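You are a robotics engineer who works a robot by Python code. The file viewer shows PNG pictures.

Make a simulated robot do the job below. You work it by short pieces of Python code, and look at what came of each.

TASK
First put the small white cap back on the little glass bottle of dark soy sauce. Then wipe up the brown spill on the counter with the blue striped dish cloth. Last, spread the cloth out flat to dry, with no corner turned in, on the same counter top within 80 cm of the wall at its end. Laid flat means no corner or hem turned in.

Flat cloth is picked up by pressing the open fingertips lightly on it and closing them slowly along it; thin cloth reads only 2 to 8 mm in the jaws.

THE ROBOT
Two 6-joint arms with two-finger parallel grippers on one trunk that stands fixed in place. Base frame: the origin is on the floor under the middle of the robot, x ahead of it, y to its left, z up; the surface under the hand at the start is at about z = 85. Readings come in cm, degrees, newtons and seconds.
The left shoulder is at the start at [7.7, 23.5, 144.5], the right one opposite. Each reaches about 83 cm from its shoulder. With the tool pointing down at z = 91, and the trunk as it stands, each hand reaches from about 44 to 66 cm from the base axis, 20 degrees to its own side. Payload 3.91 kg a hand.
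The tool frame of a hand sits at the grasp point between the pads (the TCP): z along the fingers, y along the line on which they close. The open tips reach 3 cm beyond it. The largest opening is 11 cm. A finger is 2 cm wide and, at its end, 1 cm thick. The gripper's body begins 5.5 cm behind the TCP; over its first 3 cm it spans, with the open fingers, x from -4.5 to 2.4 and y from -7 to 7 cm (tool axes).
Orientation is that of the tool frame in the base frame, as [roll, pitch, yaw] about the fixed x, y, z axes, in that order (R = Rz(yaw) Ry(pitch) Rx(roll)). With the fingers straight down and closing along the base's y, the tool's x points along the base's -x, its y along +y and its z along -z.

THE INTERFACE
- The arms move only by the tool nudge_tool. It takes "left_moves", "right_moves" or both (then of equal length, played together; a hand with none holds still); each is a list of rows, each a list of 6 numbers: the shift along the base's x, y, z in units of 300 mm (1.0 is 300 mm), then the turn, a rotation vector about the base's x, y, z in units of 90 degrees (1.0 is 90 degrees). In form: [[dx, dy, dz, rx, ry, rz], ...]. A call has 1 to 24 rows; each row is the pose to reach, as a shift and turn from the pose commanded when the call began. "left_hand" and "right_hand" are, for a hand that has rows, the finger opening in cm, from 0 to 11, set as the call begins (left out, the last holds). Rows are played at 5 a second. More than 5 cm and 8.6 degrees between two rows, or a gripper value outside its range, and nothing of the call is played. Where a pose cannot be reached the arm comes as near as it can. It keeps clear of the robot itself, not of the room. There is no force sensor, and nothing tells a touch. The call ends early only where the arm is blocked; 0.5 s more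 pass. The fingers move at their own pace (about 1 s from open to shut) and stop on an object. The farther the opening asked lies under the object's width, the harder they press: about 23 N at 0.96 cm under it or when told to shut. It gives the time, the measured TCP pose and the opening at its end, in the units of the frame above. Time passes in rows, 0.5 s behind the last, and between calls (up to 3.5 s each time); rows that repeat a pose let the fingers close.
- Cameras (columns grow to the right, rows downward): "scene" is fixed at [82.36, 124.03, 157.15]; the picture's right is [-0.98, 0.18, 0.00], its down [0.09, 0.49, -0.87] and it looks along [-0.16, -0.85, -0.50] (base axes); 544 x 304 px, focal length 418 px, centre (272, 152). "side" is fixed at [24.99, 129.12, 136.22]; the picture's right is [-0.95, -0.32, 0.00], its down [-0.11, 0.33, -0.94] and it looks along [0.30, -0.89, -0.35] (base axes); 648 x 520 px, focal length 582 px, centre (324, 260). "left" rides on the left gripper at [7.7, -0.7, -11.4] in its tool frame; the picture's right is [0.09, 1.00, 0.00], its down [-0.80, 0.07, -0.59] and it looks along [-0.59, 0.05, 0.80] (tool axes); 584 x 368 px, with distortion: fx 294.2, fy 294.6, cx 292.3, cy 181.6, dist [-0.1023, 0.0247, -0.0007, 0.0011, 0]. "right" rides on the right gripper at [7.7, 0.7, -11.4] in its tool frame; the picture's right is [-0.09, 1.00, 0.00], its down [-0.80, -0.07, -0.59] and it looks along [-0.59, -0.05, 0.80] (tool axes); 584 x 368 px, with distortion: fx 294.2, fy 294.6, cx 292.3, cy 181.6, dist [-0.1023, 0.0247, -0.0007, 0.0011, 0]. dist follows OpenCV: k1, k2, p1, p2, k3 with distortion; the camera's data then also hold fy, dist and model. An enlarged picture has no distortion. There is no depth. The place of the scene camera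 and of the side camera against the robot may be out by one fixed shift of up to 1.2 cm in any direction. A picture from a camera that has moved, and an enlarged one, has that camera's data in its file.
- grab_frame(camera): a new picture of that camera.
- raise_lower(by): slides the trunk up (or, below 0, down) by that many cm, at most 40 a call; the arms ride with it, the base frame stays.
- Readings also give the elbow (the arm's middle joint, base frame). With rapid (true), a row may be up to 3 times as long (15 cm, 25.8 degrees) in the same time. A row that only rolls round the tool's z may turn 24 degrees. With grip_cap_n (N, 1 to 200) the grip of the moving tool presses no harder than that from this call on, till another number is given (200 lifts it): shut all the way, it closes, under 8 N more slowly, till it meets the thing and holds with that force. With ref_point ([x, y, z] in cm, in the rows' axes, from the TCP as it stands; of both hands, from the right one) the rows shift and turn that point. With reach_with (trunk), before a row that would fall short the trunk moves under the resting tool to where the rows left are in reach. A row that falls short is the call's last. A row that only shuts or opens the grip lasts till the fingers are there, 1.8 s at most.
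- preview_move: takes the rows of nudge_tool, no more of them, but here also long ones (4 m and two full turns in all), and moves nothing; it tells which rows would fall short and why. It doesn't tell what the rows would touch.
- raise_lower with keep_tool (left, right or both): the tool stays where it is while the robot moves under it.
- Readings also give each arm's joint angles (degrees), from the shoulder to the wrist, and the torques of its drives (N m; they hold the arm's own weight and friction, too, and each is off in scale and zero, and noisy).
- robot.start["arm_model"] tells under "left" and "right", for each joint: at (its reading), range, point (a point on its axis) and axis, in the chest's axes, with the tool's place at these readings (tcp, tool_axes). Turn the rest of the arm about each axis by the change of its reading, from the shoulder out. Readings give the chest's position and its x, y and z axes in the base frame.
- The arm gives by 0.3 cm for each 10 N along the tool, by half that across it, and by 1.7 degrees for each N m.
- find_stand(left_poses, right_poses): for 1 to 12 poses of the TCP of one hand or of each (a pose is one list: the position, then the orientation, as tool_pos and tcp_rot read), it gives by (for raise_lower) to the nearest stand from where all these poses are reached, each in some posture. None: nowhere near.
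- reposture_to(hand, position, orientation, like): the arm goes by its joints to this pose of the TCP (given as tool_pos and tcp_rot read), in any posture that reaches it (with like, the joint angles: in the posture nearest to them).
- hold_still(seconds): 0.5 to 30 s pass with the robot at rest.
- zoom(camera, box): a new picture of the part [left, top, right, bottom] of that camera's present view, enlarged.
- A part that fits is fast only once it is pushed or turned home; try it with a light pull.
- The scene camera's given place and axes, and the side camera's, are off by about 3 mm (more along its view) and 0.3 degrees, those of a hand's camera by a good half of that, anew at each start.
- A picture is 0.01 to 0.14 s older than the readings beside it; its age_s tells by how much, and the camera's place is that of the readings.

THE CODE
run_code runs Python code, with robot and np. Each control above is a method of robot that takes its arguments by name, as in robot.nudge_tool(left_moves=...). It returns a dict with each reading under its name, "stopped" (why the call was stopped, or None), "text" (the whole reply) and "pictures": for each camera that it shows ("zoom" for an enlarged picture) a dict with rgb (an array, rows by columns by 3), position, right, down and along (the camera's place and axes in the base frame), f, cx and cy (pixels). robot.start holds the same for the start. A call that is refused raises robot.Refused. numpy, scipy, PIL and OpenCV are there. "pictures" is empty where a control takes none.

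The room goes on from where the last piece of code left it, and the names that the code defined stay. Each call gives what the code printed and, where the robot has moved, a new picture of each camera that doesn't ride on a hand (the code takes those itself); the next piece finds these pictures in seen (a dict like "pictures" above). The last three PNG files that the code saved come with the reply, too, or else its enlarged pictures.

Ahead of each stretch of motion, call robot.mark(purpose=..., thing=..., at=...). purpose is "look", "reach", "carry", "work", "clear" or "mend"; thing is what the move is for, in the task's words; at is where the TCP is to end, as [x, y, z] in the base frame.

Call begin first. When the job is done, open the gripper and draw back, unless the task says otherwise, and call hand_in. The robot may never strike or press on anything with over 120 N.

Request:
begin()

```text
The code runs in /workdir/runs/start0.
clock: 0.0
left_tool_pos: [29.96, 39.65, 118.85]
left_tcp_rot: [-179.9, -0.1, 180.0]
left_opening: 11.02
left_joint angles: [-9.9, 79.5, 0.0, 136.9, 75.9, -90.8, 43.4]
left_joint torques: [3.79, 12.6, 0.02, 2.42, 0.0, 0.05, 0.05]
left_elbow: [7.2, 57.97, 137.99]
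right_tool_pos: [59.77, 4.12, 118.09]
right_tcp_rot: [180.0, -0.1, -180.0]
right_opening: 11.0
right_joint angles: [57.2, -19.2, 0.0, 60.8, -5.3, -115.3, 25.5]
right_joint torques: [17.4, -1.47, 1.02, 4.93, 0.16, -0.03, -0.03]
right_elbow: [34.8, -7.92, 126.95]
trunk travel left (down, up): [-94.0, 0.0]
chest position: [0.51, 0.49, 144.49]
chest axes: [[1.0, 0.0, -0.0035], [0.0, 1.0, -0.0026], [0.0035, 0.0026, 1.0]]
at 0 s; pictures: scene, side
```

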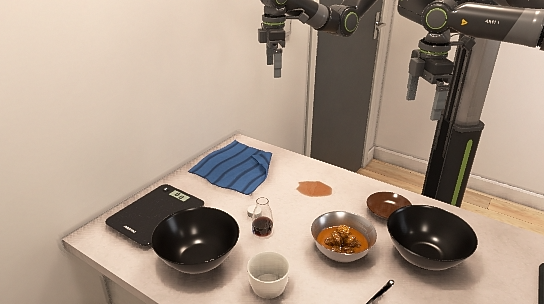

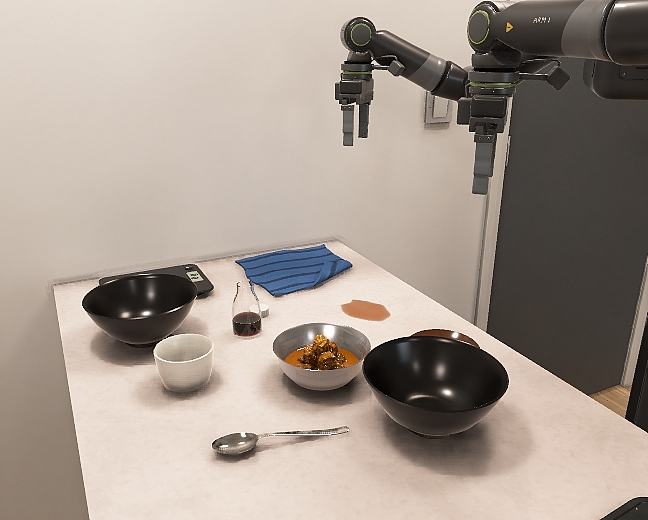

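```python
import numpy as np, cv2, json
from PIL import Image
print(robot.start.keys())
for k,v in robot.start.items():
    if k not in('pictures','text'): print(k, v)
for c,p in robot.start['pictures'].items():
    print(c,{k:v for k,v in p.items() if k!='rgb'})
def save(p,name,scale=1):
    im=Image.fromarray(p['rgb'].astype(np.uint8))
    if scale!=1: im=im.resize((int(im.width*scale),int(im.height*scale)),Image.BICUBIC)
    im.save(name)
L0=robot.grab_frame(camera='left')['pictures']['left']
R0=robot.grab_frame(camera='right')['pictures']['right']
save(L0,'L0.png',2);save(R0,'R0.png',2)
print({k:v for k,v in L0.items() if k!='rgb'});print({k:v for k,v in R0.items() if k!='rgb'})
```

```text
dict_keys(['stopped', 'text', 'clock', 'left_tool_pos', 'left_tcp_rot', 'left_opening', 'left_joint angles', 'left_joint torques', 'left_elbow', 'right_tool_pos', 'right_tcp_rot', 'right_opening', 'right_joint angles', 'right_joint torques', 'right_elbow', 'trunk travel left (down, up)', 'chest position', 'chest axes', 'pictures', 'arm_model'])
stopped None
clock 0.0
left_tool_pos [29.96, 39.65, 118.85]
left_tcp_rot [-179.9, -0.1, 180.0]
left_opening 11.02
left_joint angles [-9.9, 79.5, 0.0, 136.9, 75.9, -90.8, 43.4]
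left_joint torques [3.79, 12.6, 0.02, 2.42, 0.0, 0.05, 0.05]
left_elbow [7.2, 57.97, 137.99]
right_tool_pos [59.77, 4.12, 118.09]
right_tcp_rot [180.0, -0.1, -180.0]
right_opening 11.0
right_joint angles [57.2, -19.2, 0.0, 60.8, -5.3, -115.3, 25.5]
right_joint torques [17.4, -1.47, 1.02, 4.93, 0.16, -0.03, -0.03]
right_elbow [34.8, -7.92, 126.95]
trunk travel left (down, up) [-94.0, 0.0]
chest position [0.51, 0.49, 144.49]
chest axes [[1.0, 0.0, -0.0035], [0.0, 1.0, -0.0026], [0.0035, 0.0026, 1.0]]
arm_model {'left': {'at': [-9.89, 79.54, 0.0, 136.85, 75.88, -90.78, 43.41], 'range': [[-66.0, 170.0], [-23.0, 147.0], [0.0, 0.0], [2.0, 144.0], [-164.0, 164.0], [-115.0, 115.0], [-172.0, 172.0]], 'point': [[7.49, 16.12, 0.09], [7.2, 23.12, 0.13], [6.45, 33.43, -1.69], [6.67, 57.58, -6.26], [14.75, 52.61, -6.59], [29.07, 39.06, -6.3], [29.1, 39.08, -11.8]], 'axis': [[0.0009, -0.9683, -0.2499], [0.9857, 0.0429, -0.1629], [0.0, 0.0, 0.0], [-0.1526, -0.1824, -0.9713], [-0.7262, 0.6873, -0.015], [-0.6873, -0.7263, -0.0068], [-0.0057, -0.004, 1.0]], 'slides': [False, False, False, False, False, False, False], 'tcp': [29.18, 39.13, -25.3], 'tool_axes': [[-1.0, 0.0001, -0.0057], [0.0001, 1.0, 0.004], [0.0057, 0.004, -1.0]]}, 'right': {'at': [57.15, -19.2, 0.0, 60.79, -5.3, -115.31, 25.51], 'range': [[-66.0, 170.0], [-23.0, 147.0], [0.0, 0.0], [2.0, 144.0], [-164.0, 164.0], [-115.0, 115.0], [-172.0, 172.0]], 'point': [[7.49, -16.88, 0.0], [8.95, -23.68, 0.76], [16.32, -19.22, -5.24], [34.61, -8.4, -17.6], [42.86, -4.27, -15.37], [58.9, 3.36, -6.81], [58.94, 3.38, -12.31]], 'axis': [[-0.0009, -0.9695, 0.2449], [-0.5395, -0.2057, -0.8164], [0.0, 0.0, 0.0], [0.4643, -0.8816, -0.0847], [0.8137, 0.3869, 0.4339], [0.43, -0.9028, -0.0015], [0.0057, 0.0044, -1.0]], 'slides': [False, False, False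, False, False, False, False], 'tcp': [59.01, 3.44, -25.81], 'tool_axes': [[-1.0, 0.0007, -0.0057], [0.0006, 1.0, 0.0044], [0.0057, 0.0044, -1.0]]}}
scene {'position': array([ 82.36, 124.03, 157.15]), 'right': array([-0.9828,  0.1846,  0.    ]), 'down': array([ 0.0919,  0.4891, -0.8674]), 'along': array([-0.1602, -0.8525, -0.4976]), 'f': 417.6, 'cx': 272.0, 'cy': 152.0, 'age_s': 0.049}
right {'position': array([ 52.3 ,   4.81, 129.6 ]), 'right': array([8.790e-02, 9.962e-01, 4.000e-04]), 'down': array([ 0.8017, -0.071 ,  0.5935]), 'along': array([ 0.5912, -0.0518, -0.8048]), 'f': 294.2, 'cx': 292.3, 'cy': 181.6, 'fy': 294.6, 'dist': array([-0.1023,  0.0247, -0.0007,  0.0011,  0.    ]), 'model': 'radial', 'age_s': 0.055}
left {'position': array([ 22.41,  38.93, 130.24]), 'right': array([-8.670e-02,  9.962e-01, -1.000e-04]), 'down': array([0.8022, 0.0699, 0.593 ]), 'along': array([ 0.5907,  0.0514, -0.8053]), 'f': 294.2, 'cx': 292.3, 'cy': 181.6, 'fy': 294.6, 'dist': array([-0.1023,  0.0247, -0.0007,  0.0011,  0.    ]), 'model': 'radial', 'age_s': 0.049}
side {'position': array([ 24.99, 129.12, 136.22]), 'right': array([-0.947 , -0.3212,  0.    ]), 'down': array([-0.1133,  0.3341, -0.9357]), 'along': array([ 0.3006, -0.8861, -0.3528]), 'f': 582.5, 'cx': 324.0, 'cy': 260.0, 'age_s': 0.093}
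{'position': array([ 22.41,  38.93, 130.24]), 'right': array([-8.670e-02,  9.962e-01, -1.000e-04]), 'down': array([0.8022, 0.0699, 0.593 ]), 'along': array([ 0.5907,  0.0514, -0.8053]), 'f': 294.2, 'cx': 292.3, 'cy': 181.6, 'fy': 294.6, 'dist': array([-0.1023,  0.0247, -0.0007,  0.0011,  0.    ]), 'model': 'radial', 'age_s': 0.049}
{'position': array([ 52.3 ,   4.81, 129.6 ]), 'right': array([8.790e-02, 9.962e-01, 4.000e-04]), 'down': array([ 0.8017, -0.071 ,  0.5935]), 'along': array([ 0.5912, -0.0518, -0.8048]), 'f': 294.2, 'cx': 292.3, 'cy': 181.6, 'fy': 294.6, 'dist': array([-0.1023,  0.0247, -0.0007,  0.0011,  0.    ]), 'model': 'radial', 'age_s': 0.055}
at 0 s; pictures: L0.png, R0.png
```

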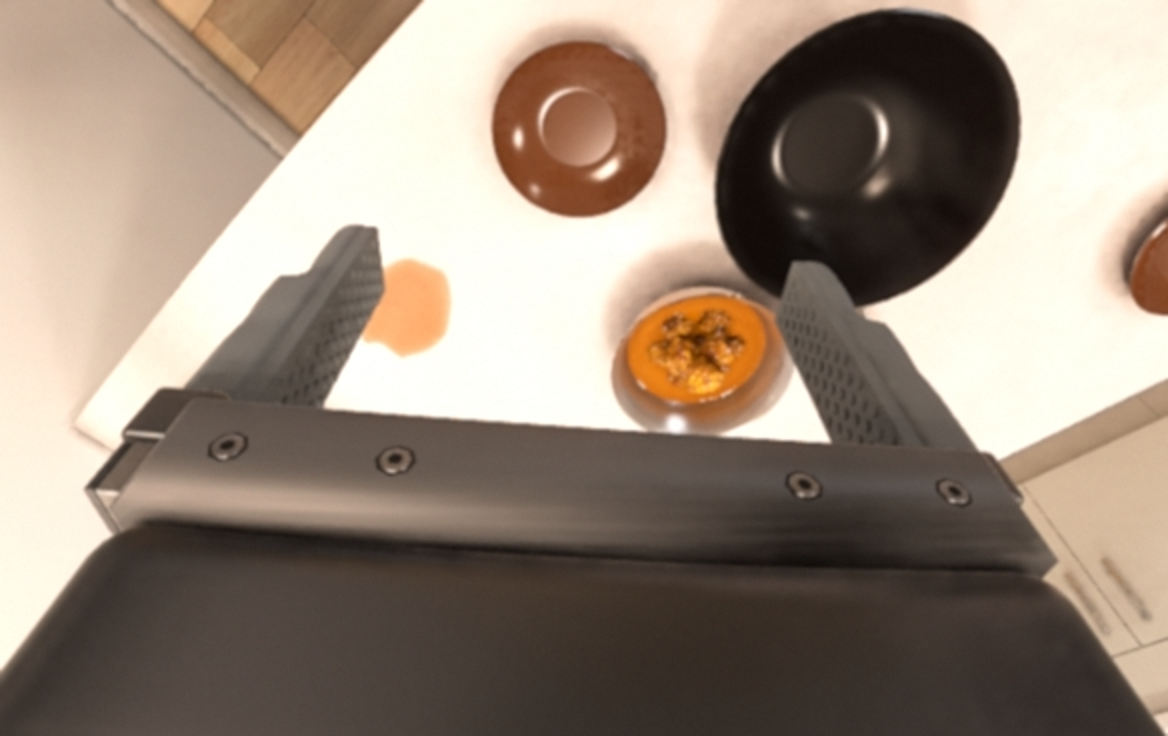

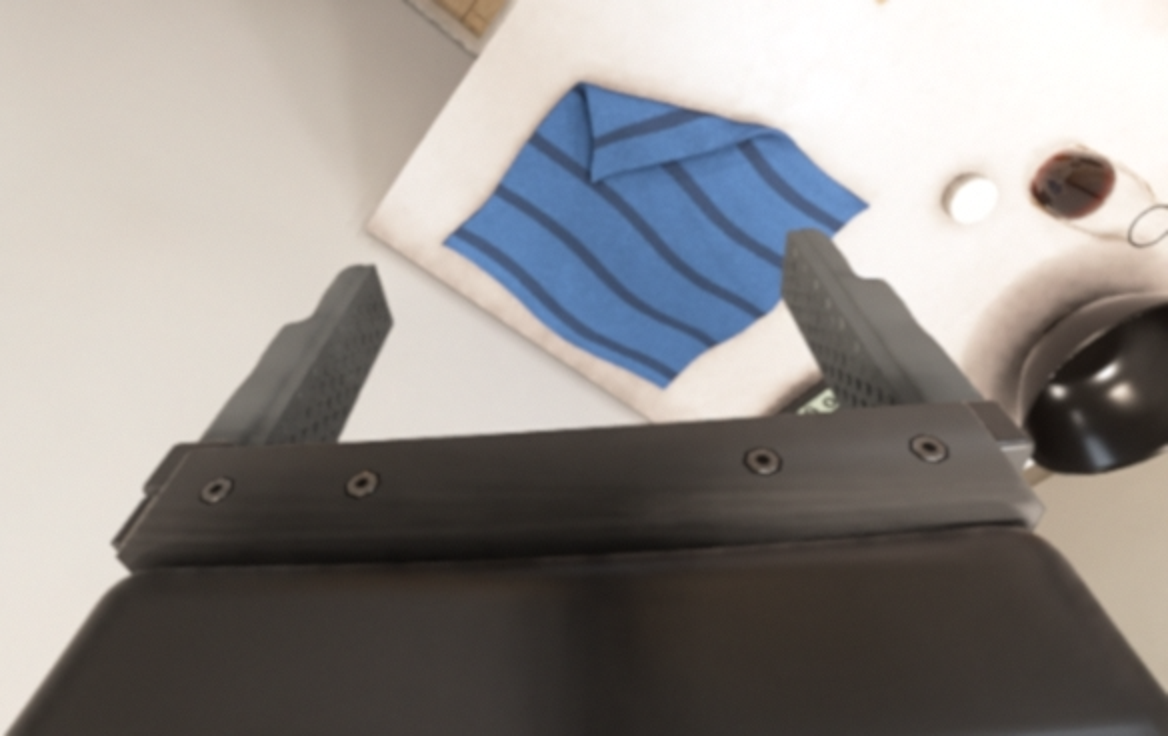

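```python
def zoom(cam,box,name=None):
    p=robot.zoom(camera=cam,box=box)['pictures']['zoom']
    if name: save(p,name)
    return p
Zs=zoom('side',[205,265,295,345],'Zs.png')
Zc=zoom('scene',[230,185,295,245],'Zc.png')
Zr=zoom('right',[455,50,584,145],'Zr.png')
for p in (Zs,Zc,Zr): print(p['rgb'].shape,{k:v for k,v in p.items() if k!='rgb'})
```

```text
(520, 648, 3) {'position': array([ 24.99, 129.12, 136.22]), 'right': array([-0.947 , -0.3212,  0.    ]), 'down': array([-0.1133,  0.3341, -0.9357]), 'along': array([ 0.3006, -0.8861, -0.3528]), 'f': 3786.2, 'cx': 805.0, 'cy': -32.5, 'age_s': 0.093}
(304, 544, 3) {'position': array([ 82.36, 124.03, 157.15]), 'right': array([-0.9828,  0.1846,  0.    ]), 'down': array([ 0.0919,  0.4891, -0.8674]), 'along': array([-0.1602, -0.8525, -0.4976]), 'f': 2115.9, 'cx': 320.1, 'cy': -167.2, 'age_s': 0.049}
(372, 584, 3) {'position': array([ 52.3 ,   4.81, 129.6 ]), 'right': array([8.790e-02, 9.962e-01, 4.000e-04]), 'down': array([ 0.8017, -0.071 ,  0.5935]), 'along': array([ 0.5912, -0.0518, -0.8048]), 'f': 1024.4, 'cx': -558.9, 'cy': 503.2, 'age_s': 0.055}
at 0 s; pictures: Zs.png, Zc.png, Zr.png
```

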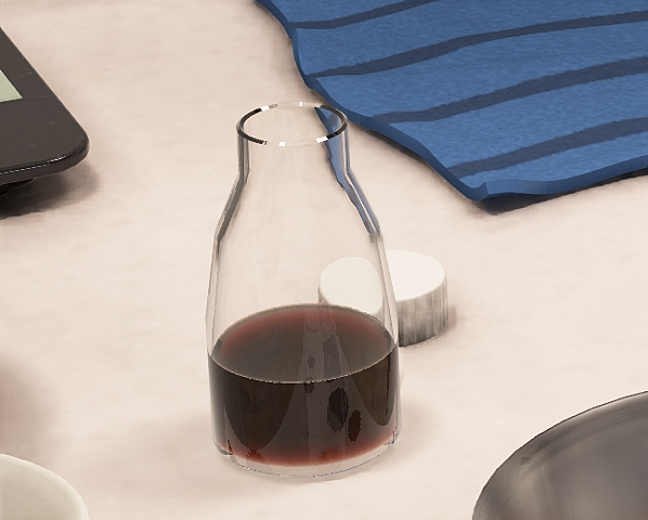

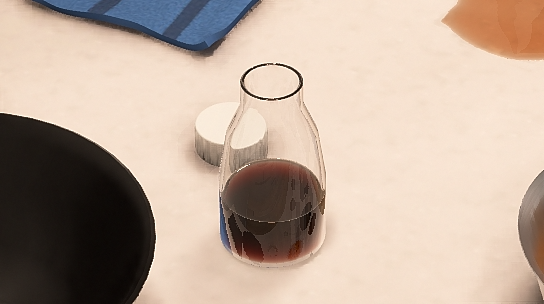

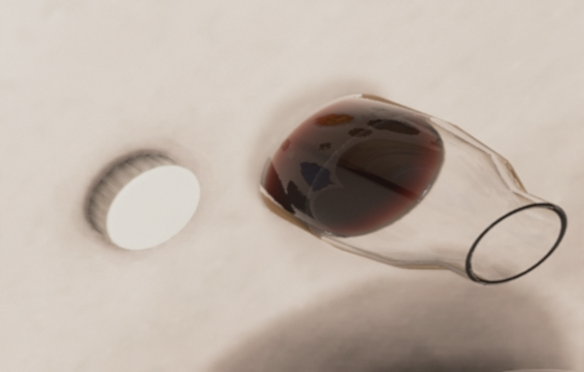

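```python
from scipy.spatial.transform import Rotation as Rot
from scipy.optimize import least_squares
def ray(p,u,v):
    x=(u-p['cx'])/p['f']; y=(v-p['cy'])/p.get('fy',p['f'])
    if 'dist' in p and p['dist'] is not None:
        K=np.array([[p['f'],0,p['cx']],[0,p.get('fy',p['f']),p['cy']],[0,0,1]])
        x,y=cv2.undistortPointsIter(np.array([[[u,v]]],float),K,np.array(p['dist'],float),None,None,(3,100,1e-9))[0,0]
    d=x*np.array(p['right'])+y*np.array(p['down'])+np.array(p['along'])
    return np.array(p['position'],float),d/np.linalg.norm(d)
def onz(p,u,v,z):
    o,d=ray(p,u,v); return o+d*(z-o[2])/d[2]
def proj(p,P):
    P=np.atleast_2d(np.array(P,float))-np.array(p['position'])
    c=np.stack([P@np.array(p['right']),P@np.array(p['down']),P@np.array(p['along'])],1)
    K=np.array([[p['f'],0,p['cx']],[0,p.get('fy',p['f']),p['cy']],[0,0,1]])
    d=np.array(p['dist'],float) if p.get('dist') is not None else np.zeros(5)
    return cv2.projectPoints(c,np.zeros(3),np.zeros(3),K,d)[0][:,0]
def tri(obs):
    A=np.zeros((3,3));b=np.zeros(3);rs=[]
    for p,u,v in obs:
        o,d=ray(p,u,v);M=np.eye(3)-np.outer(d,d);A+=M;b+=M@o;rs.append((o,M))
    X=np.linalg.solve(A,b)
    return X.round(2),[round(float(np.linalg.norm(M@(X-o))),2) for o,M in rs]
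np.set_printoptions(suppress=True,precision=2,linewidth=150)
S0=robot.start['pictures']['scene'];D0=robot.start['pictures']['side']
print('mouth',tri([(Zs,293,123),(Zc,272,81),(Zr,517,243)]),tri([(Zs,293,123),(Zc,272,81)]))
print('captop',tri([(Zs,382,276),(Zc,231,124),(Zr,153,207)]),tri([(Zs,382,276),(Zc,231,124)]))
print('corner',tri([(S0,239,134),(D0,335,238),(R0,184,115)]))
print('cloth corner a',tri([(Zs,488,197),(Zc,208,50),(R0,433,103)]))
for nm,pts in dict(corner=[(239,134)],far=[(62,239)],edge=[(420,189),(543,238)],spill=[(296,187),(315,181),(332,190),(322,197),(314,189)]).items():
    print(nm,[onz(S0,*q,85).round(1) for q in pts])
print('cloth',[onz(R0,u/2,v/2,85.3).round(1) for u,v in [(445,243),(582,83),(595,182),(778,130),(867,206),(665,387)]])
```

```text
mouth (array([69.54, 41.52, 95.08]), [0.27, 0.35, 0.15]) (array([69.38, 42.04, 95.38]), [0.25, 0.25])
captop (array([70.63, 33.9 , 86.81]), [0.32, 0.38, 0.16]) (array([70.45, 34.58, 87.23]), [0.27, 0.27])
corner (array([ 69.57, -13.71,  86.08]), [0.67, 0.7, 0.38])
cloth corner a (array([70.78, 25.58, 85.9 ]), [0.27, 0.41, 0.25])
corner [array([ 68.8, -15.2,  85. ])]
far [array([119.9,  34.3,  85. ])]
edge [array([19.5, 30.6, 85. ]), array([-0.8, 56.6, 85. ])]
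spill [array([55.9, 22.7, 85. ]), array([49.4, 20.6, 85. ]), array([45.7, 26.2, 85. ]), array([49.6, 29.1, 85. ]), array([50.8, 24.7, 85. ])]
cloth [array([71.6, -8.4, 85.3]), array([60.4,  3.9, 85.3]), array([67.7,  4.3, 85.3]), array([64.8, 18.1, 85.3]), array([71.3, 25.9, 85.3]), array([88.4,  9.4, 85.3])]
at 0 s; pictures: none, as the robot has not moved
```

```python
A1=zoom('side',[320,90,400,155]); A2=zoom('side',[440,125,540,205])
B1=zoom('scene',[240,35,320,85]); B2=zoom('scene',[385,70,475,125])
def toolR(r,h): return Rot.from_euler('xyz',r[h+'_tcp_rot'],degrees=True).as_matrix()
def draw_tips(p,r,h,sc=1):
    im=p['rgb'].astype(np.uint8).copy()
    R=toolR(r,h);t=np.array(r[h+'_tool_pos']);o=r[h+'_opening']/2
    for s in(1,-1):
        pts=[t+R@np.array([x,s*y,3]) for x,y in[(1,o),(-1,o),(-1,o+1),(1,o+1)]]
        q=proj(p,pts)
        cv2.polylines(im,[np.round(q*16).astype(np.int32)],True,(255,0,0),1,cv2.LINE_AA,4)
    return im
st=robot.start
Image.fromarray(np.hstack([draw_tips(A1,st,'right'),draw_tips(A2,st,'left')])).save('a.png')
Image.fromarray(np.hstack([draw_tips(B1,st,'right'),draw_tips(B2,st,'left')])).save('b.png')
print(A1['f'],A2['f'],B1['f'],B2['f'])
```

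```text
4660.0 3774.6 2539.1 2308.3
at 0 s; pictures: a.png, b.png
```

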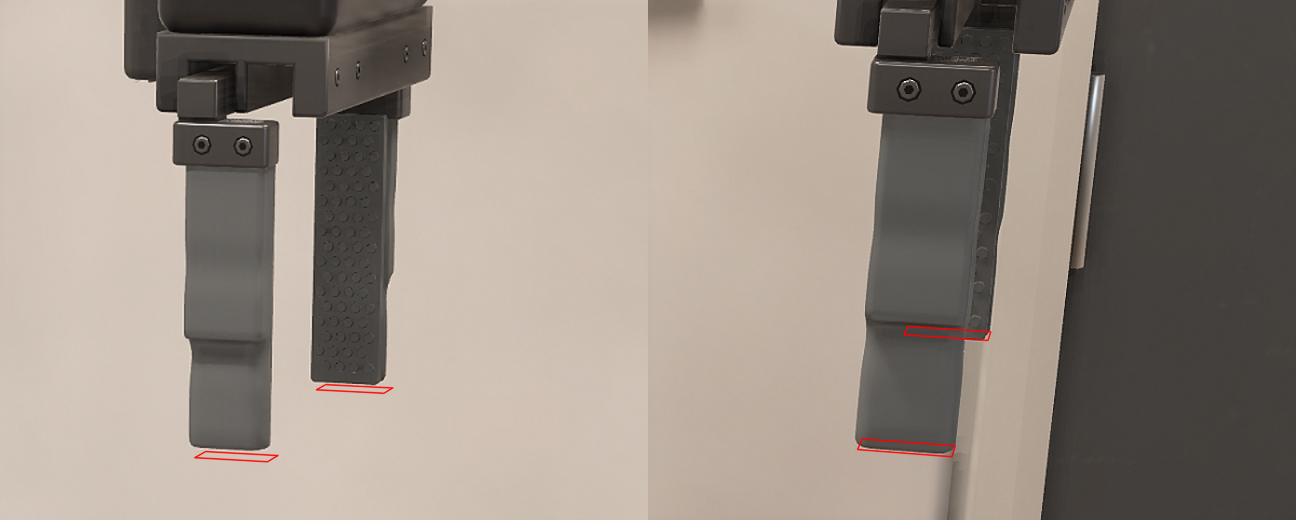

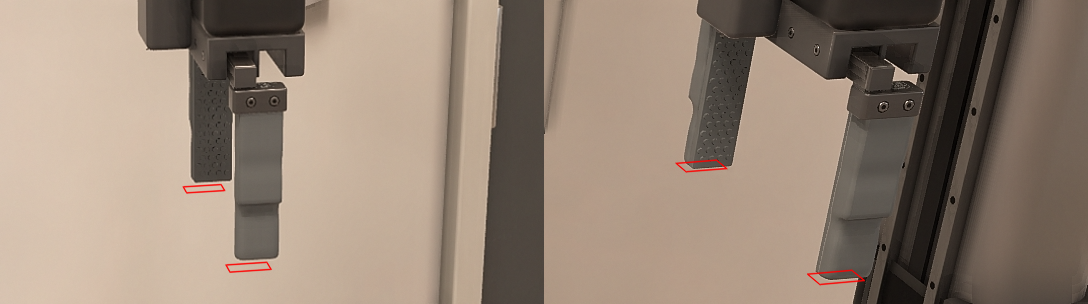

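```python
AM=robot.start['arm_model']
CH0=np.array(st['chest position']); CHA=np.array(st['chest axes']).T  # columns = axes
def fk_chest(h,q,full=False):
    m=AM[h]; R=np.eye(3); t=np.zeros(3); pts=[]
    for i in range(7):
        a=np.array(m['axis'][i]); p=np.array(m['point'][i])
        pts.append(R@p+t)
        if np.linalg.norm(a)<1e-6: continue
        Ri=Rot.from_rotvec(a/np.linalg.norm(a)*np.radians(q[i]-m['at'][i])).as_matrix()
        t=R@(p-Ri@p)+t; R=R@Ri
    P=R@np.array(m['tcp'])+t; Rt=R@np.array(m['tool_axes']).T
    return (P,Rt,np.array(pts)) if full else (P,Rt)
def fk(h,q,dz=0,full=False):
    P,Rt,pts=fk_chest(h,q,True); c=CH0+[0,0,dz]
    return (CHA@P+c,CHA@Rt,pts@CHA.T+c) if full else (CHA@P+c,CHA@Rt)
for h in('left','right'):
    P,Rt,pts=fk(h,st[h+'_joint angles'],0,True); print(P,st[h+'_tool_pos'],Rot.from_matrix(Rt).as_euler('xyz',degrees=True));print(pts)
idx=[0,1,3,4,5,6]
def ik(h,P,R,dz,q0,margin=0.5):
    lo=np.array([AM[h]['range'][i][0] for i in idx])+margin;hi=np.array([AM[h]['range'][i][1] for i in idx])-margin
    def f(x):
        q=np.zeros(7);q[idx]=x;p,r=fk(h,q,dz)
        return np.r_[p-P,Rot.from_matrix(r@R.T).as_rotvec()*30]
    s=least_squares(f,np.clip(np.array(q0,float)[idx],lo+.01,hi-.01),bounds=(lo,hi))
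    q=np.zeros(7);q[idx]=s.x
    return q,np.linalg.norm(s.fun)
def Rdown(yaw): return Rot.from_euler('xyz',[180,0,yaw],degrees=True).as_matrix()
for nm,P in dict(bottle=[69.5,41.5,96.5],cap=[70.6,33.9,88.3]).items():
    for dz in(-20,-25,-30,-35,-40):
        q,e=ik('left',np.array(P),Rdown(180),dz,[60,20,0,30,20,-90,20]); print(nm,dz,q.round(0),round(e,2),fk('left',q,dz,True)[2][3].round(0))
    print(robot.find_stand(left_poses=[P+[180,0,180]])['text'])
G1=zoom('side',[440,0,600,130],'G1.png');G2=zoom('side',[320,5,440,105],'G2.png');G3=zoom('scene',[370,0,500,130],'G3.png')
```

```text
[ 29.57  39.52 118.98] [29.96, 39.65, 118.85] [179.97   0.1  179.94]
[[  8.    16.61 144.51]
 [  7.71  23.61 144.53]
 [  6.95  33.91 142.68]
 [  7.15  58.05 138.03]
 [ 15.23  53.07 137.69]
 [ 29.54  39.51 137.98]
 [ 29.55  39.51 132.48]]
[ 59.45   3.88 118.51] [59.77, 4.12, 118.09] [179.89   0.19 179.98]
[[  8.   -16.39 144.51]
 [  9.46 -23.19 145.28]
 [ 16.82 -18.74 139.25]
 [ 35.07  -7.95 126.81]
 [ 43.33  -3.81 129.01]
 [ 59.39   3.84 137.51]
 [ 59.41   3.85 132.01]]
bottle -20 [ 65.  28.   0.  24.  20. -94. -12.] 0.0 [ 41.  35. 116.]
bottle -25 [  67.   30.    0.   31.   20. -101.  -11.] 0.0 [ 41.  35. 112.]
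bottle -30 [  70.   31.    0.   33.   20. -107.  -11.] 0.0 [ 42.  36. 109.]
bottle -35 [  75.   32.    0.   31.   19. -111.  -11.] 0.0 [ 42.  35. 107.]
bottle -40 [  82.   33.    0.   26.   18. -113.  -13.] 0.0 [ 43.  35. 106.]
by: None
cap -20 [ 68.  19.   0.   7.  17. -77.  -9.] 0.36 [ 43.  29. 116.]
cap -25 [ 64.  21.   0.  25.  17. -91.  -6.] 0.0 [ 42.  30. 109.]
cap -30 [  65.   22.    0.   33.   18. -100.   -4.] 0.0 [ 42.  31. 104.]
cap -35 [  68.   23.    0.   37.   18. -106.   -4.] 0.0 [ 42.  32. 101.]
cap -40 [  72.   25.    0.   38.   19. -111.   -3.] 0.0 [43. 32. 99.]
by: None
at 0 s; pictures: scene, side, G1.png, G2.png, G3.png
```

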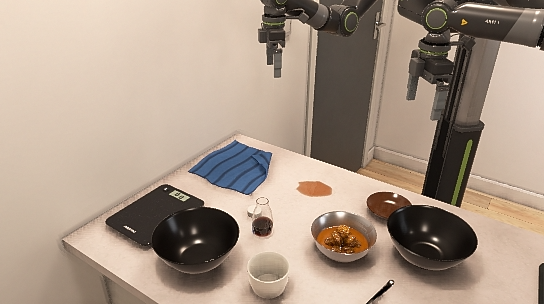

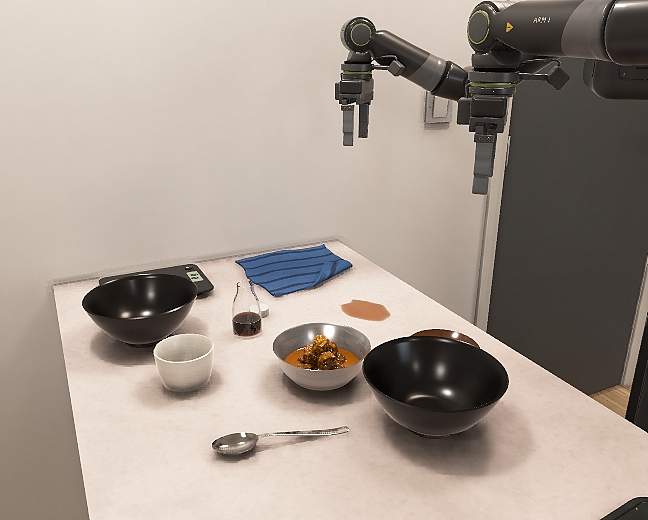

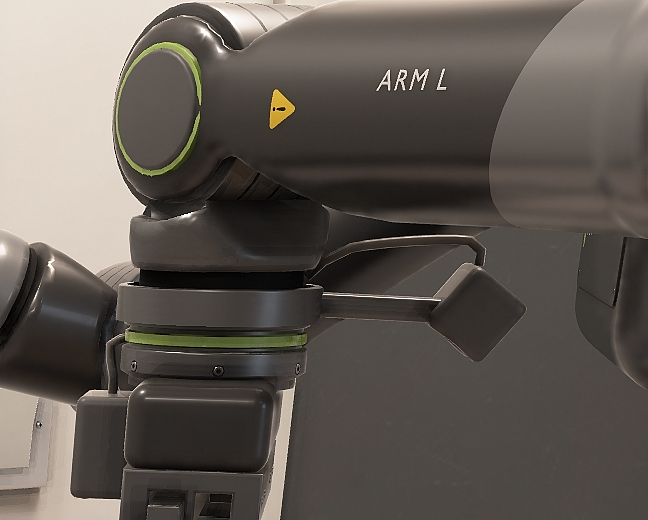

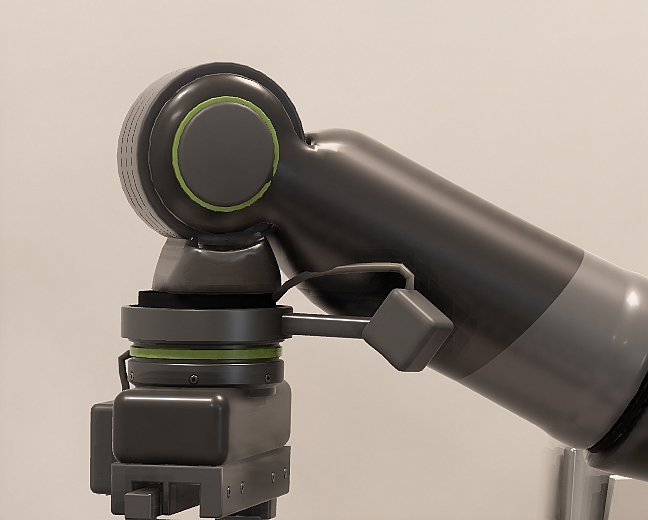

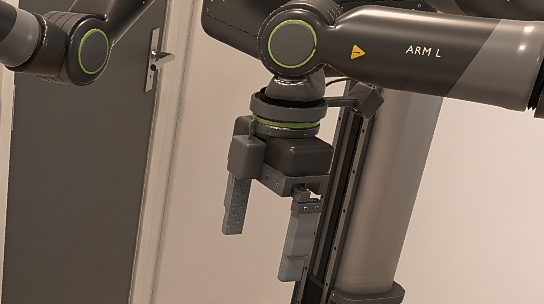

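```python
def eul(R): return [round(float(a),2) for a in Rot.from_matrix(R).as_euler('xyz',degrees=True)]
def Rtilt(yaw,tilt,az):
    # fingers lean by tilt deg toward azimuth az
    ax=np.array([np.sin(np.radians(az)),-np.cos(np.radians(az)),0])
    return Rot.from_rotvec(ax*np.radians(tilt)).as_matrix()@Rdown(yaw)
print(Rtilt(180,10,0)[:,2])
for nm,P in dict(bottle=[69.5,41.5,96.5],cap=[70.6,33.9,88.3],mid=[62,29,96.5]).items():
    for tilt in(0,3,6,10,15):
        print(nm,tilt,[robot.find_stand(left_poses=[P+eul(Rtilt(yaw,tilt,15))])['text'] for yaw in(180,90,270,0)])
def row(P0,R0_,P,R): return list((np.array(P)-np.array(P0))/30)+list(Rot.from_matrix(R@R0_.T).as_rotvec()/(np.pi/2))
r=robot.preview_move(left_moves=[row(st['left_tool_pos'],toolR(st,'left'),[69.5,41.5,96.5],Rdown(180))]);print(r['text']);print(r.keys())
```

```text
[ 0.17  0.   -0.98]
bottle 0 ['by: None', 'by: None', 'by: None', 'by: None']
bottle 3 ['by: None', 'by: None', 'by: None', 'by: None']
bottle 6 ['by: None', 'by: None', 'by: None', 'by: None']
bottle 10 ['by: None', 'by: None', 'by: None', 'by: None']
bottle 15 ['by: -30.0', 'by: -30.0', 'by: -30.0', 'by: -30.0']
cap 0 ['by: None', 'by: None', 'by: None', 'by: None']
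cap 3 ['by: None', 'by: None', 'by: None', 'by: None']
cap 6 ['by: None', 'by: None', 'by: None', 'by: None']
cap 10 ['by: -40.0', 'by: -40.0', 'by: -40.0', 'by: -40.0']
cap 15 ['by: -30.0', 'by: -30.0', 'by: -30.0', 'by: -30.0']
mid 0 ['by: -10.0', 'by: -10.0', 'by: -10.0', 'by: -10.0']
mid 3 ['by: -10.0', 'by: -10.0', 'by: -10.0', 'by: None']
mid 6 ['by: -10.0', 'by: -10.0', 'by: -10.0', 'by: None']
mid 10 ['by: -20.0', 'by: -20.0', 'by: -20.0', 'by: -20.0']
mid 15 ['by: -20.0', 'by: -20.0', 'by: -20.0', 'by: -20.0']
left hand would fall short: row 1 (row 1: the arm is stretched; short by 5.4 cm and 0.0 degrees; the last pose is in reach with the trunk moved by -15.0 cm; with reach_with the robot looks for a place from which the rows are in reach)
dict_keys(['stopped', 'text', 'left hand would fall short', 'pictures'])
at 0 s; pictures: scene, side
```

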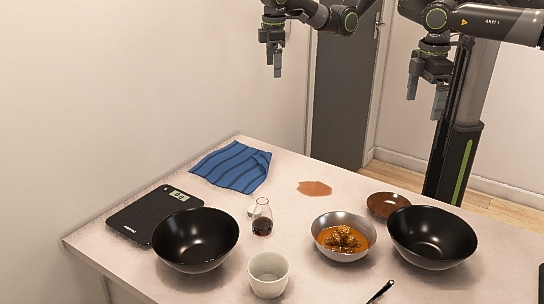

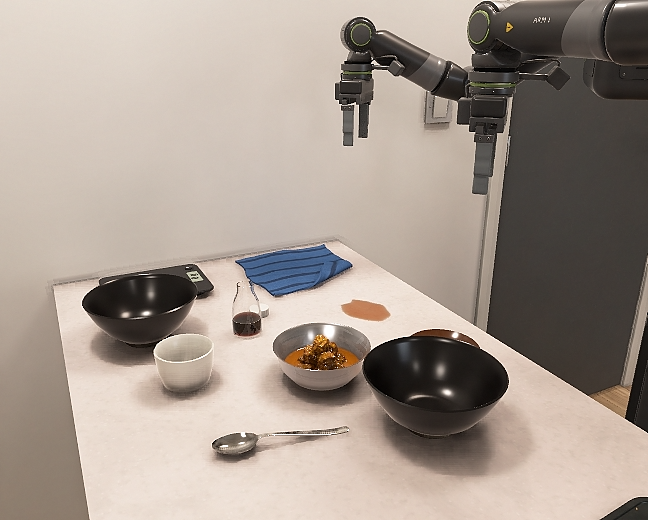

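```python
def Rside(az,th):
    # fingers point to azimuth az, th deg below the horizontal; camera up
    a=np.radians(az);t=np.radians(th)
    z=np.array([np.cos(a)*np.cos(t),np.sin(a)*np.cos(t),-np.sin(t)])
    x=np.array([np.cos(a)*np.sin(t),np.sin(a)*np.sin(t),np.cos(t)])
    return np.stack([x,np.cross(z,x),z],1)
print(eul(Rside(45,15)), eul(Rside(0,89.9)))
for B in([62,29],[64,31],[65,33],[66,34]):
  for dz in(-20,-24,-28):
    q,e=ik('left',np.array(B+[96.5]),Rdown(180),dz,[60,20,0,30,20,-90,20]); print(B,dz,'L',q.round(0),round(e,2),fk('left',q,dz,True)[2][3].round(0))
    for az in(45,):
      for th in(15,):
        R=Rside(az,th);P=np.array(B+[89.0])-1.5*R[:,2]
        q,e=ik('right',P,R,dz,[57,-19,0,60,-5,-30,25]); print('      R',az,th,q.round(0),round(e,2),fk('right',q,dz,True)[2][3].round(0))
```

```text
[180.0, -75.0, 45.0] [180.0, -0.1, 0.0]
[62, 29] -20 L [  46.   18.    0.   70.   19. -114.    6.] 1.67 [ 36.  31. 104.]
      R 45 15 [ 60. -22.   0.   3. 123. -24.  46.] 8.34 [ 35.  -6. 108.]
[62, 29] -24 L [  50.   20.    0.   68.   21. -114.    6.] 3.9 [ 37.  32. 102.]
      R 45 15 [ 65. -22.   0.   3. 118. -23.  54.] 9.09 [ 36.  -5. 106.]
[62, 29] -28 L [  55.   21.    0.   64.   23. -114.    5.] 5.94 [ 39.  32. 100.]
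      R 45 15 [ 69. -22.   0.   3. 111. -22.  65.] 9.92 [ 37.  -5. 105.]
[64, 31] -20 L [  49.   20.    0.   66.   20. -114.    4.] 0.0 [ 37.  32. 105.]
      R 45 15 [ 62. -22.   0.   3. 120. -23.  51.] 8.75 [ 35.  -6. 109.]
[64, 31] -24 L [  53.   21.    0.   63.   21. -114.    4.] 2.11 [ 38.  32. 103.]
      R 45 15 [ 67. -22.   0.   3. 114. -22.  59.] 8.92 [ 36.  -5. 107.]
[64, 31] -28 L [  58.   23.    0.   58.   22. -114.    3.] 4.04 [ 40.  32. 102.]
      R 45 15 [ 71. -22.   0.   3. 107. -21.  70.] 9.25 [ 37.  -5. 105.]
[65, 33] -20 L [  51.   22.    0.   61.   21. -112.    2.] 0.0 [ 37.  33. 106.]
      R 45 15 [ 64. -22.   0.   3. 116. -22.  55.] 10.02 [ 36.  -5. 110.]
[65, 33] -24 L [  54.   23.    0.   61.   22. -114.    2.] 0.99 [ 39.  33. 104.]
      R 45 15 [ 68. -22.   0.   3. 111. -21.  63.] 9.83 [ 36.  -5. 108.]
[65, 33] -28 L [  59.   24.    0.   56.   22. -114.    1.] 2.86 [ 40.  33. 103.]
      R 45 15 [ 72. -22.   0.   3. 104. -21.  74.] 9.8 [ 37.  -4. 106.]
[66, 34] -20 L [  52.   23.    0.   56.   21. -110.    0.] 0.0 [ 38.  33. 108.]
      R 45 15 [ 64. -22.   0.   3. 114. -22.  57.] 10.63 [ 36.  -5. 110.]
[66, 34] -24 L [  55.   24.    0.   59.   22. -114.    1.] 0.01 [ 39.  34. 105.]
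      R 45 15 [ 68. -22.   0.   3. 109. -21.  66.] 10.23 [ 36.  -5. 108.]
[66, 34] -28 L [  60.   25.    0.   54.   22. -114.   -0.] 1.83 [ 40.  34. 104.]
      R 45 15 [ 73. -22.   0.   3. 102. -20.  76.] 9.98 [ 37.  -4. 106.]
at 0 s; pictures: none, as the robot has not moved
```

```python
def ikbest(h,P,R,dz,seeds):
    best=None
    for s in seeds:
        q,e=ik(h,P,R,dz,s)
        if best is None or e<best[1]-1e-3: best=(q,e)
        if e<0.01: break
    return best
RS=[[45,-19,0,40,-60,-60,25],[45,-19,0,40,60,-60,25],[45,-19,0,40,-90,60,0],[45,-19,0,40,90,60,0]]
for B in([62,29],[63,31],[64,33],[66,33],[62,26]):
  for dz in(-16,-19,-22):
    q,e=ik('left',np.array(B+[96.5]),Rdown(180),dz,[60,20,0,30,20,-90,20]); print(B,dz,'L',q.round(0),round(e,2))
    for az in(70,80,90,100):
      for th in(15,):
        R=Rside(az,th);P=np.array(B+[89.0])-1.5*R[:,2]
        q,e=ikbest('right',P,R,dz,RS); print('      R',az,th,q.round(0),round(e,2),fk('right',q,dz,True)[2][3].round(0))
```

```text
[62, 29] -16 L [  43.   17.    0.   70.   18. -113.    5.] 0.0
      R 70 15 [  58.  -22.    0.    5.  -83.   36. -118.] 2.98 [ 34.  -6. 111.]
      R 80 15 [ 58. -22.   0.   7.  89. -41.  67.] 4.08 [ 34.  -6. 112.]
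      R 90 15 [ 60. -21.   0.   7.  84. -50.  69.] 6.09 [ 35.  -7. 112.]
      R 100 15 [ 61. -20.   0.   7.  80. -57.  70.] 8.33 [ 36.  -7. 113.]
[62, 29] -19 L [  45.   18.    0.   71.   19. -114.    6.] 1.09
      R 70 15 [  61.  -22.    0.    4.  -83.   36. -116.] 2.0 [ 35.  -6. 110.]
      R 80 15 [ 61. -22.   0.   7.  88. -42.  70.] 2.71 [ 35.  -6. 110.]
      R 90 15 [ 62. -21.   0.   7.  84. -51.  72.] 4.79 [ 36.  -6. 110.]
      R 100 15 [ 64. -20.   0.   7.  81. -59.  72.] 7.1 [ 36.  -7. 111.]
[62, 29] -22 L [  48.   19.    0.   69.   20. -114.    6.] 2.8
      R 70 15 [  65.  -22.    0.    3.  -82.   37. -114.] 1.7 [ 36.  -5. 109.]
      R 80 15 [ 64. -22.   0.   7.  88. -43.  73.] 1.44 [ 36.  -6. 108.]
      R 90 15 [ 65. -21.   0.   7.  84. -52.  74.] 3.59 [ 36.  -6. 109.]
      R 100 15 [ 66. -20.   0.   7.  81. -60.  74.] 5.97 [ 37.  -7. 109.]
[63, 31] -16 L [  45.   19.    0.   66.   19. -111.    3.] 0.0
      R 70 15 [  59.  -22.    0.    5.  -84.   35. -117.] 5.01 [ 35.  -6. 112.]
      R 80 15 [ 60. -22.   0.   6.  89. -41.  68.] 5.76 [ 35.  -6. 112.]
      R 90 15 [ 61. -22.   0.   7.  83. -48.  70.] 7.61 [ 35.  -6. 113.]
      R 100 15 [ 62. -21.   0.   7.  80. -55.  71.] 9.82 [ 36.  -6. 113.]
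[63, 31] -19 L [  47.   20.    0.   68.   20. -114.    4.] 0.11
      R 70 15 [  62.  -22.    0.    5.  -84.   36. -114.] 3.97 [ 35.  -6. 110.]
      R 80 15 [ 62. -22.   0.   6.  88. -42.  71.] 4.44 [ 35.  -6. 110.]
      R 90 15 [ 63. -22.   0.   7.  83. -49.  73.] 6.34 [ 36.  -6. 111.]
      R 100 15 [ 64. -21.   0.   7.  80. -57.  73.] 8.61 [ 36.  -6. 111.]
[63, 31] -22 L [  49.   21.    0.   67.   21. -114.    4.] 1.78
      R 70 15 [  65.  -22.    0.    4.  -85.   36. -111.] 3.19 [ 36.  -5. 109.]
      R 80 15 [ 65. -22.   0.   6.  88. -42.  73.] 3.2 [ 36.  -5. 109.]
      R 90 15 [ 66. -22.   0.   7.  84. -50.  75.] 5.16 [ 36.  -6. 109.]
      R 100 15 [ 67. -21.   0.   7.  81. -58.  75.] 7.49 [ 37.  -6. 109.]
[64, 33] -16 L [  46.   21.    0.   61.   20. -108.    1.] 0.0
      R 70 15 [  60.  -22.    0.    5.  -85.   35. -115.] 7.05 [ 35.  -6. 112.]
      R 80 15 [ 61. -22.   0.   6.  89. -41.  69.] 7.62 [ 35.  -6. 113.]
      R 90 15 [ 62. -22.   0.   7.  83. -47.  71.] 9.2 [ 35.  -6. 113.]
      R 100 15 [ 63. -22.   0.   7.  79. -53.  72.] 11.34 [ 35.  -6. 113.]
[64, 33] -19 L [  48.   22.    0.   64.   21. -112.    2.] 0.0
      R 70 15 [  63.  -22.    0.    5.  -85.   36. -112.] 5.99 [ 35.  -6. 111.]
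      R 80 15 [ 63. -22.   0.   6.  88. -41.  71.] 6.36 [ 36.  -5. 111.]
      R 90 15 [ 64. -22.   0.   7.  84. -47.  73.] 7.95 [ 36.  -5. 111.]
      R 100 15 [ 65. -22.   0.   7.  80. -54.  74.] 10.15 [ 36.  -6. 112.]
[64, 33] -22 L [  50.   23.    0.   64.   22. -114.    3.] 0.7
      R 70 15 [  66.  -22.    0.    4.  -86.   36. -109.] 5.09 [ 36.  -5. 109.]
      R 80 15 [ 66. -22.   0.   6.  88. -42.  74.] 5.19 [ 36.  -5. 109.]
      R 90 15 [ 67. -22.   0.   7.  84. -48.  76.] 6.78 [ 36.  -5. 109.]
      R 100 15 [ 68. -22.   0.   7.  81. -55.  76.] 9.05 [ 36.  -5. 110.]
[66, 33] -16 L [  50.   21.    0.   53.   19. -104.   -0.] 0.0
      R 70 15 [  61.  -22.    0.    6.  -86.   34. -113.] 7.78 [ 35.  -6. 113.]
      R 80 15 [ 61. -22.   0.   6.  88. -39.  70.] 8.72 [ 35.  -6. 113.]
      R 90 15 [ 62. -22.   0.   7.  83. -45.  72.] 10.5 [ 35.  -6. 113.]
      R 100 15 [ 63. -21.   0.   7.  80. -53.  72.] 12.67 [ 36.  -6. 114.]
[66, 33] -19 L [  52.   22.    0.   56.   20. -109.    1.] 0.0
      R 70 15 [  63.  -22.    0.    5.  -86.   34. -110.] 6.58 [ 36.  -5. 111.]
      R 80 15 [ 64. -22.   0.   6.  88. -40.  73.] 7.44 [ 36.  -5. 111.]
      R 90 15 [ 65. -22.   0.   7.  83. -46.  74.] 9.27 [ 36.  -5. 111.]
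      R 100 15 [ 66. -21.   0.   7.  80. -54.  74.] 11.5 [ 36.  -6. 112.]
[66, 33] -22 L [  54.   22.    0.   58.   21. -113.    1.] 0.0
      R 70 15 [  66.  -22.    0.    5.  -87.   35. -107.] 5.48 [ 36.  -5. 109.]
      R 80 15 [ 67. -22.   0.   6.  87. -41.  76.] 6.24 [ 36.  -5. 109.]
      R 90 15 [ 67. -22.   0.   7.  83. -47.  77.] 8.13 [ 36.  -5. 110.]
      R 100 15 [ 68. -21.   0.   7.  81. -55.  76.] 10.42 [ 37.  -6. 110.]
[62, 26] -16 L [  44.   13.    0.   71.   15. -114.    7.] 0.0
      R 70 15 [ 56. -22.   0.   7.  96. -36.  62.] 1.02 [ 34.  -7. 111.]
      R 80 15 [ 58. -20.   0.   7.  89. -45.  66.] 2.79 [ 35.  -7. 111.]
      R 90 15 [ 59. -19.   0.   7.  84. -53.  68.] 4.87 [ 36.  -8. 112.]
      R 100 15 [ 61. -18.   0.   7.  80. -61.  69.] 7.17 [ 36.  -8. 112.]
[62, 26] -19 L [  46.   14.    0.   71.   16. -114.    7.] 1.46
      R 70 15 [ 51. -22.   0.  21.  80. -37.  79.] 0.0 [ 33.  -7. 106.]
      R 80 15 [ 60. -20.   0.   7.  89. -46.  69.] 1.41 [ 36.  -7. 109.]
      R 90 15 [ 62. -18.   0.   7.  84. -54.  71.] 3.57 [ 36.  -8. 110.]
      R 100 15 [ 63. -17.   0.   7.  81. -62.  71.] 5.93 [ 37.  -8. 111.]
[62, 26] -22 L [  49.   15.    0.   69.   18. -114.    7.] 3.18
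      R 70 15 [  49.  -22.    0.   31. -111.   40.  -90.] 0.75 [ 32.  -7. 101.]
      R 80 15 [ 63. -20.   0.   7.  88. -47.  72.] 0.12 [ 36.  -7. 108.]
      R 90 15 [ 64. -18.   0.   7.  85. -55.  73.] 2.35 [ 37.  -8. 108.]
      R 100 15 [ 66. -17.   0.   7.  81. -63.  73.] 4.78 [ 38.  -8. 109.]
at 0 s; pictures: none, as the robot has not moved
```

```python
import time
t0=time.time()
RS=[[45,-19,0,30,80,-37,79]]
for B in([62,22],[63,23],[64,22],[64,24],[65,24],[62,24],[61,20],[62,19]):
  for dz in(-13,-16,-18):
    q,e=ik('left',np.array(B+[98.5]),Rdown(180),dz,[60,20,0,30,20,-90,20]); q2,e2=ik('left',np.array(B+[96.5]),Rdown(180),dz,q)
    s=f'{B} {dz} L j6 {q[5]:.0f}/{q2[5]:.0f} e {e:.1f}/{e2:.1f} |'
    for az in(50,60,70):
        R=Rside(az,15);P=np.array(B+[89.0])-1.5*R[:,2]
        q,e=ikbest('right',P,R,dz,RS); s+=f' az{az}: j2 {q[1]:.0f} j4 {q[3]:.0f} j6 {q[5]:.0f} e {e:.1f} |'
    print(s)
print(time.time()-t0)
```

```text
[62, 22] -13 L j6 -113/-110 e 0.0/0.0 | az50: j2 -22 j4 16 j6 -23 e 1.7 | az60: j2 -21 j4 21 j6 -30 e 0.0 | az70: j2 -19 j4 7 j6 -40 e 0.9 |
[62, 22] -16 L j6 -114/-114 e 1.1/0.0 | az50: j2 -22 j4 31 j6 -24 e 2.9 | az60: j2 -22 j4 36 j6 -32 e 0.2 | az70: j2 -19 j4 24 j6 -41 e 0.0 |
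[62, 22] -18 L j6 -114/-114 e 2.3/1.1 | az50: j2 -22 j4 38 j6 -26 e 3.6 | az60: j2 -22 j4 41 j6 -35 e 0.9 | az70: j2 -20 j4 34 j6 -43 e 0.0 |
[63, 23] -13 L j6 -111/-108 e 0.0/0.0 | az50: j2 -22 j4 3 j6 -25 e 1.3 | az60: j2 -21 j4 7 j6 -30 e 0.6 | az70: j2 -19 j4 7 j6 -38 e 2.0 |
[63, 23] -16 L j6 -114/-113 e 0.4/0.0 | az50: j2 -22 j4 17 j6 -22 e 2.6 | az60: j2 -22 j4 28 j6 -30 e 0.0 | az70: j2 -19 j4 7 j6 -39 e 0.4 |
[63, 23] -18 L j6 -114/-114 e 1.5/0.4 | az50: j2 -22 j4 29 j6 -23 e 3.3 | az60: j2 -22 j4 34 j6 -32 e 0.6 | az70: j2 -20 j4 23 j6 -40 e 0.0 |
[64, 22] -13 L j6 -109/-106 e 0.0/0.0 | az50: j2 -22 j4 3 j6 -24 e 0.2 | az60: j2 -20 j4 7 j6 -30 e 0.8 | az70: j2 -18 j4 7 j6 -39 e 2.3 |
[64, 22] -16 L j6 -114/-111 e 0.0/0.0 | az50: j2 -22 j4 26 j6 -21 e 1.6 | az60: j2 -21 j4 26 j6 -30 e 0.0 | az70: j2 -18 j4 7 j6 -40 e 0.7 |
[64, 22] -18 L j6 -114/-114 e 0.8/0.0 | az50: j2 -22 j4 33 j6 -23 e 2.2 | az60: j2 -22 j4 35 j6 -32 e 0.0 | az70: j2 -18 j4 18 j6 -40 e 0.0 |
[64, 24] -13 L j6 -109/-106 e 0.0/0.0 | az50: j2 -22 j4 4 j6 -24 e 1.9 | az60: j2 -22 j4 7 j6 -28 e 1.7 | az70: j2 -20 j4 7 j6 -37 e 3.0 |
[64, 24] -16 L j6 -114/-111 e 0.0/0.0 | az50: j2 -22 j4 3 j6 -24 e 2.1 | az60: j2 -22 j4 7 j6 -28 e 0.0 | az70: j2 -20 j4 7 j6 -38 e 1.5 |
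[64, 24] -18 L j6 -114/-114 e 0.7/0.0 | az50: j2 -22 j4 3 j6 -24 e 2.7 | az60: j2 -22 j4 26 j6 -29 e 0.2 | az70: j2 -19 j4 7 j6 -38 e 0.5 |
[65, 24] -13 L j6 -107/-104 e 0.0/0.0 | az50: j2 -22 j4 5 j6 -23 e 2.0 | az60: j2 -21 j4 7 j6 -28 e 2.3 | az70: j2 -19 j4 7 j6 -37 e 3.7 |
[65, 24] -16 L j6 -112/-109 e 0.0/0.0 | az50: j2 -22 j4 3 j6 -23 e 1.5 | az60: j2 -21 j4 7 j6 -28 e 0.7 | az70: j2 -19 j4 7 j6 -37 e 2.2 |
[65, 24] -18 L j6 -114/-112 e 0.0/0.0 | az50: j2 -22 j4 3 j6 -23 e 2.0 | az60: j2 -22 j4 18 j6 -28 e 0.0 | az70: j2 -19 j4 7 j6 -38 e 1.2 |
[62, 24] -13 L j6 -113/-110 e 0.0/0.0 | az50: j2 -22 j4 3 j6 -26 e 2.5 | az60: j2 -22 j4 7 j6 -29 e 0.4 | az70: j2 -20 j4 7 j6 -37 e 1.7 |
[62, 24] -16 L j6 -114/-114 e 1.0/0.0 | az50: j2 -22 j4 3 j6 -26 e 3.4 | az60: j2 -22 j4 23 j6 -29 e 1.0 | az70: j2 -20 j4 7 j6 -38 e 0.2 |
[62, 24] -18 L j6 -114/-114 e 2.2/1.0 | az50: j2 -22 j4 22 j6 -23 e 4.3 | az60: j2 -22 j4 30 j6 -32 e 1.7 | az70: j2 -21 j4 26 j6 -39 e 0.0 |
[61, 20] -13 L j6 -114/-111 e 0.0/0.0 | az50: j2 -22 j4 36 j6 -25 e 1.6 | az60: j2 -21 j4 36 j6 -33 e 0.0 | az70: j2 -18 j4 21 j6 -42 e 0.0 |
[61, 20] -16 L j6 -114/-114 e 1.8/0.6 | az50: j2 -22 j4 44 j6 -28 e 2.8 | az60: j2 -22 j4 46 j6 -37 e 0.1 | az70: j2 -19 j4 37 j6 -45 e 0.0 |
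[61, 20] -18 L j6 -114/-114 e 3.0/1.8 | az50: j2 -22 j4 48 j6 -31 e 3.4 | az60: j2 -22 j4 50 j6 -39 e 0.7 | az70: j2 -20 j4 44 j6 -47 e 0.0 |
[62, 19] -13 L j6 -113/-110 e 0.0/0.0 | az50: j2 -22 j4 39 j6 -25 e 0.6 | az60: j2 -20 j4 34 j6 -34 e 0.0 | az70: j2 -16 j4 15 j6 -43 e 0.0 |
[62, 19] -16 L j6 -114/-114 e 1.1/0.0 | az50: j2 -22 j4 46 j6 -28 e 1.7 | az60: j2 -21 j4 45 j6 -37 e 0.0 | az70: j2 -17 j4 35 j6 -45 e 0.0 |
[62, 19] -18 L j6 -114/-114 e 2.3/1.1 | az50: j2 -22 j4 50 j6 -31 e 2.3 | az60: j2 -22 j4 51 j6 -39 e 0.0 | az70: j2 -18 j4 42 j6 -47 e 0.0 |
6.303650856018066
at 0 s; pictures: none, as the robot has not moved
```

```python
from scipy.interpolate import CubicSpline, PchipInterpolator
from scipy.spatial.transform import Slerp
CMD={h:[np.array(st[h+'_tool_pos'],float),toolR(st,h)] for h in('left','right')}
LAST=[st]; DZ=[0.0]
def rows_of(h,poses,dz=0):
    return [[float(x) for x in row(CMD[h][0],CMD[h][1],np.array(P)+[0,0,dz],R)] for P,R in poses]
def ease(n,ramp=0.25):
    t=(np.arange(n)+0.5)/n; v=np.minimum(1,np.minimum(t,1-t)/ramp) if ramp>0 else np.ones(n)
    return np.cumsum(v)/v.sum()
def steps(h,poses,start=None):
    P0,R0_=start or CMD[h]; mp=ma=0
    for P,R in poses:
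        mp=max(mp,np.linalg.norm(P-P0)); ma=max(ma,np.degrees(Rot.from_matrix(R@R0_.T).magnitude())); P0,R0_=P,R
    return round(mp,2),round(ma,2)
def chain(h,poses,dz,q0):
    out=[];q=np.array(q0,float)
    for P,R in poses:
        q,e=ik(h,np.array(P),R,dz,q); out.append(np.r_[q,e])
    return np.array(out)
B=np.array([63.0,21.5]); D=-15.0
Rg=Rside(60,15); Pg=np.r_[B,89.0]-1.5*Rg[:,2]
Rw=Rg; Pw=Pg-np.array([0.5,0.866,0])*12+[0,0,9]
qg,e=ik('right',Pg,Rg,D,[45,-19,0,30,80,-37,79]);print('grip',qg.round(0),e)
qw,e=ik('right',Pw,Rw,D,qg);print('wait',Pw,qw.round(0),e)
qR0=np.array(st['right_joint angles'])
rp=[fk('right',qR0+(qw-qR0)*s,D) for s in np.linspace(0,1,7)[1:]]
print(np.array([p for p,_ in rp]))
lp=[(np.array([30+39*s,39.6+2*s,104-4*s]),Rtilt(180+175*s,18*np.sin(np.pi*s)+10*s,0)) for s in np.linspace(0,1,7)[1:]]
print(chain('left',lp,D,st['left_joint angles']).round(1))
lp2=[(np.r_[B,98.5],Rdown(340))]+[(np.r_[B,96.6],Rdown(y)) for y in np.linspace(340,8,9)]
print(chain('left',lp2,D,[50,15,0,60,15,-110,160]).round(1))
rp2=[(Pg,Rg)]*len(lp2)
# rotation vectors must be accumulated for the preview
def prev(lp=None,rp=None,dz=0):
    kw={}
    if lp is not None: kw['left_moves']=rows_of('left',lp,dz)
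    if rp is not None: kw['right_moves']=rows_of('right',rp,dz)
    try: return robot.preview_move(**kw)['text']
    except robot.Refused as ex: return 'REFUSED '+str(ex)
print(prev(lp+lp2,rp+rp2,-D))
```

```text
grip [ 42. -21.   0.  29.  79. -31.  78.] 4.802646244804848e-14
wait [56.28  9.85 98.39] [ 17. -22.   0.  86.  43. -60. 114.] 8.463004031651798e-11
[[ 58.98   6.5  100.25]
 [ 58.29   8.9   98.17]
 [ 57.59  10.7   97.2 ]
 [ 57.01  11.6   97.11]
 [ 56.6   11.36  97.62]
 [ 56.28   9.85  98.39]]
[[ -1.4  66.8   0.  130.7  64.6 -95.3  65.9   0. ]
 [  5.4  56.5   0.  123.3  54.2 -95.7  87.    0. ]
 [ 13.5  47.5   0.  112.9  45.9 -96.  107.3   0. ]
 [ 23.4  40.    0.   98.6  39.3 -97.2 127.7   0. ]
 [ 35.7  34.1   0.   78.6  32.7 -97.8 148.1   0. ]
 [ 52.5  29.6   0.   47.3  25.1 -92.9 167.7   0. ]]
[[  46.8    8.2    0.    68.6   11.1 -114.1  169.1    0. ]
 [  45.7    7.8    0.    66.9   10.4 -111.3  168.6    0. ]
 [  45.7    7.8    0.    66.9   10.4 -111.3  127.1    0. ]
 [  45.7    7.8    0.    66.9   10.4 -111.3   85.6    0. ]
 [  45.7    7.8    0.    66.9   10.4 -111.3   44.1    0. ]
 [  45.7    7.8    0.    66.9   10.4 -111.3    2.6    0. ]
 [  45.7    7.8    0.    66.9   10.4 -111.3  -38.9    0. ]
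 [  45.7    7.8    0.    66.9   10.4 -111.3  -80.4    0. ]
 [  45.7    7.8    0.    66.9   10.4 -111.3 -121.9    0. ]
 [  45.7    7.8    0.    66.9   10.4 -111.3 -163.4    0. ]]
right hand would fall short: row 1, 2, 3, 4, 5, 6, 7, 8, 9, 10, 11, 12, 13, 14, 15, 16 (row 1: the arm would meet the robot's body; short by 0.3 cm and 2.0 degrees; the last pose is in reach with the trunk moved by -45.0 cm; with reach_with the robot looks for a place from which the rows are in reach)
at 0 s; pictures: scene, side
```

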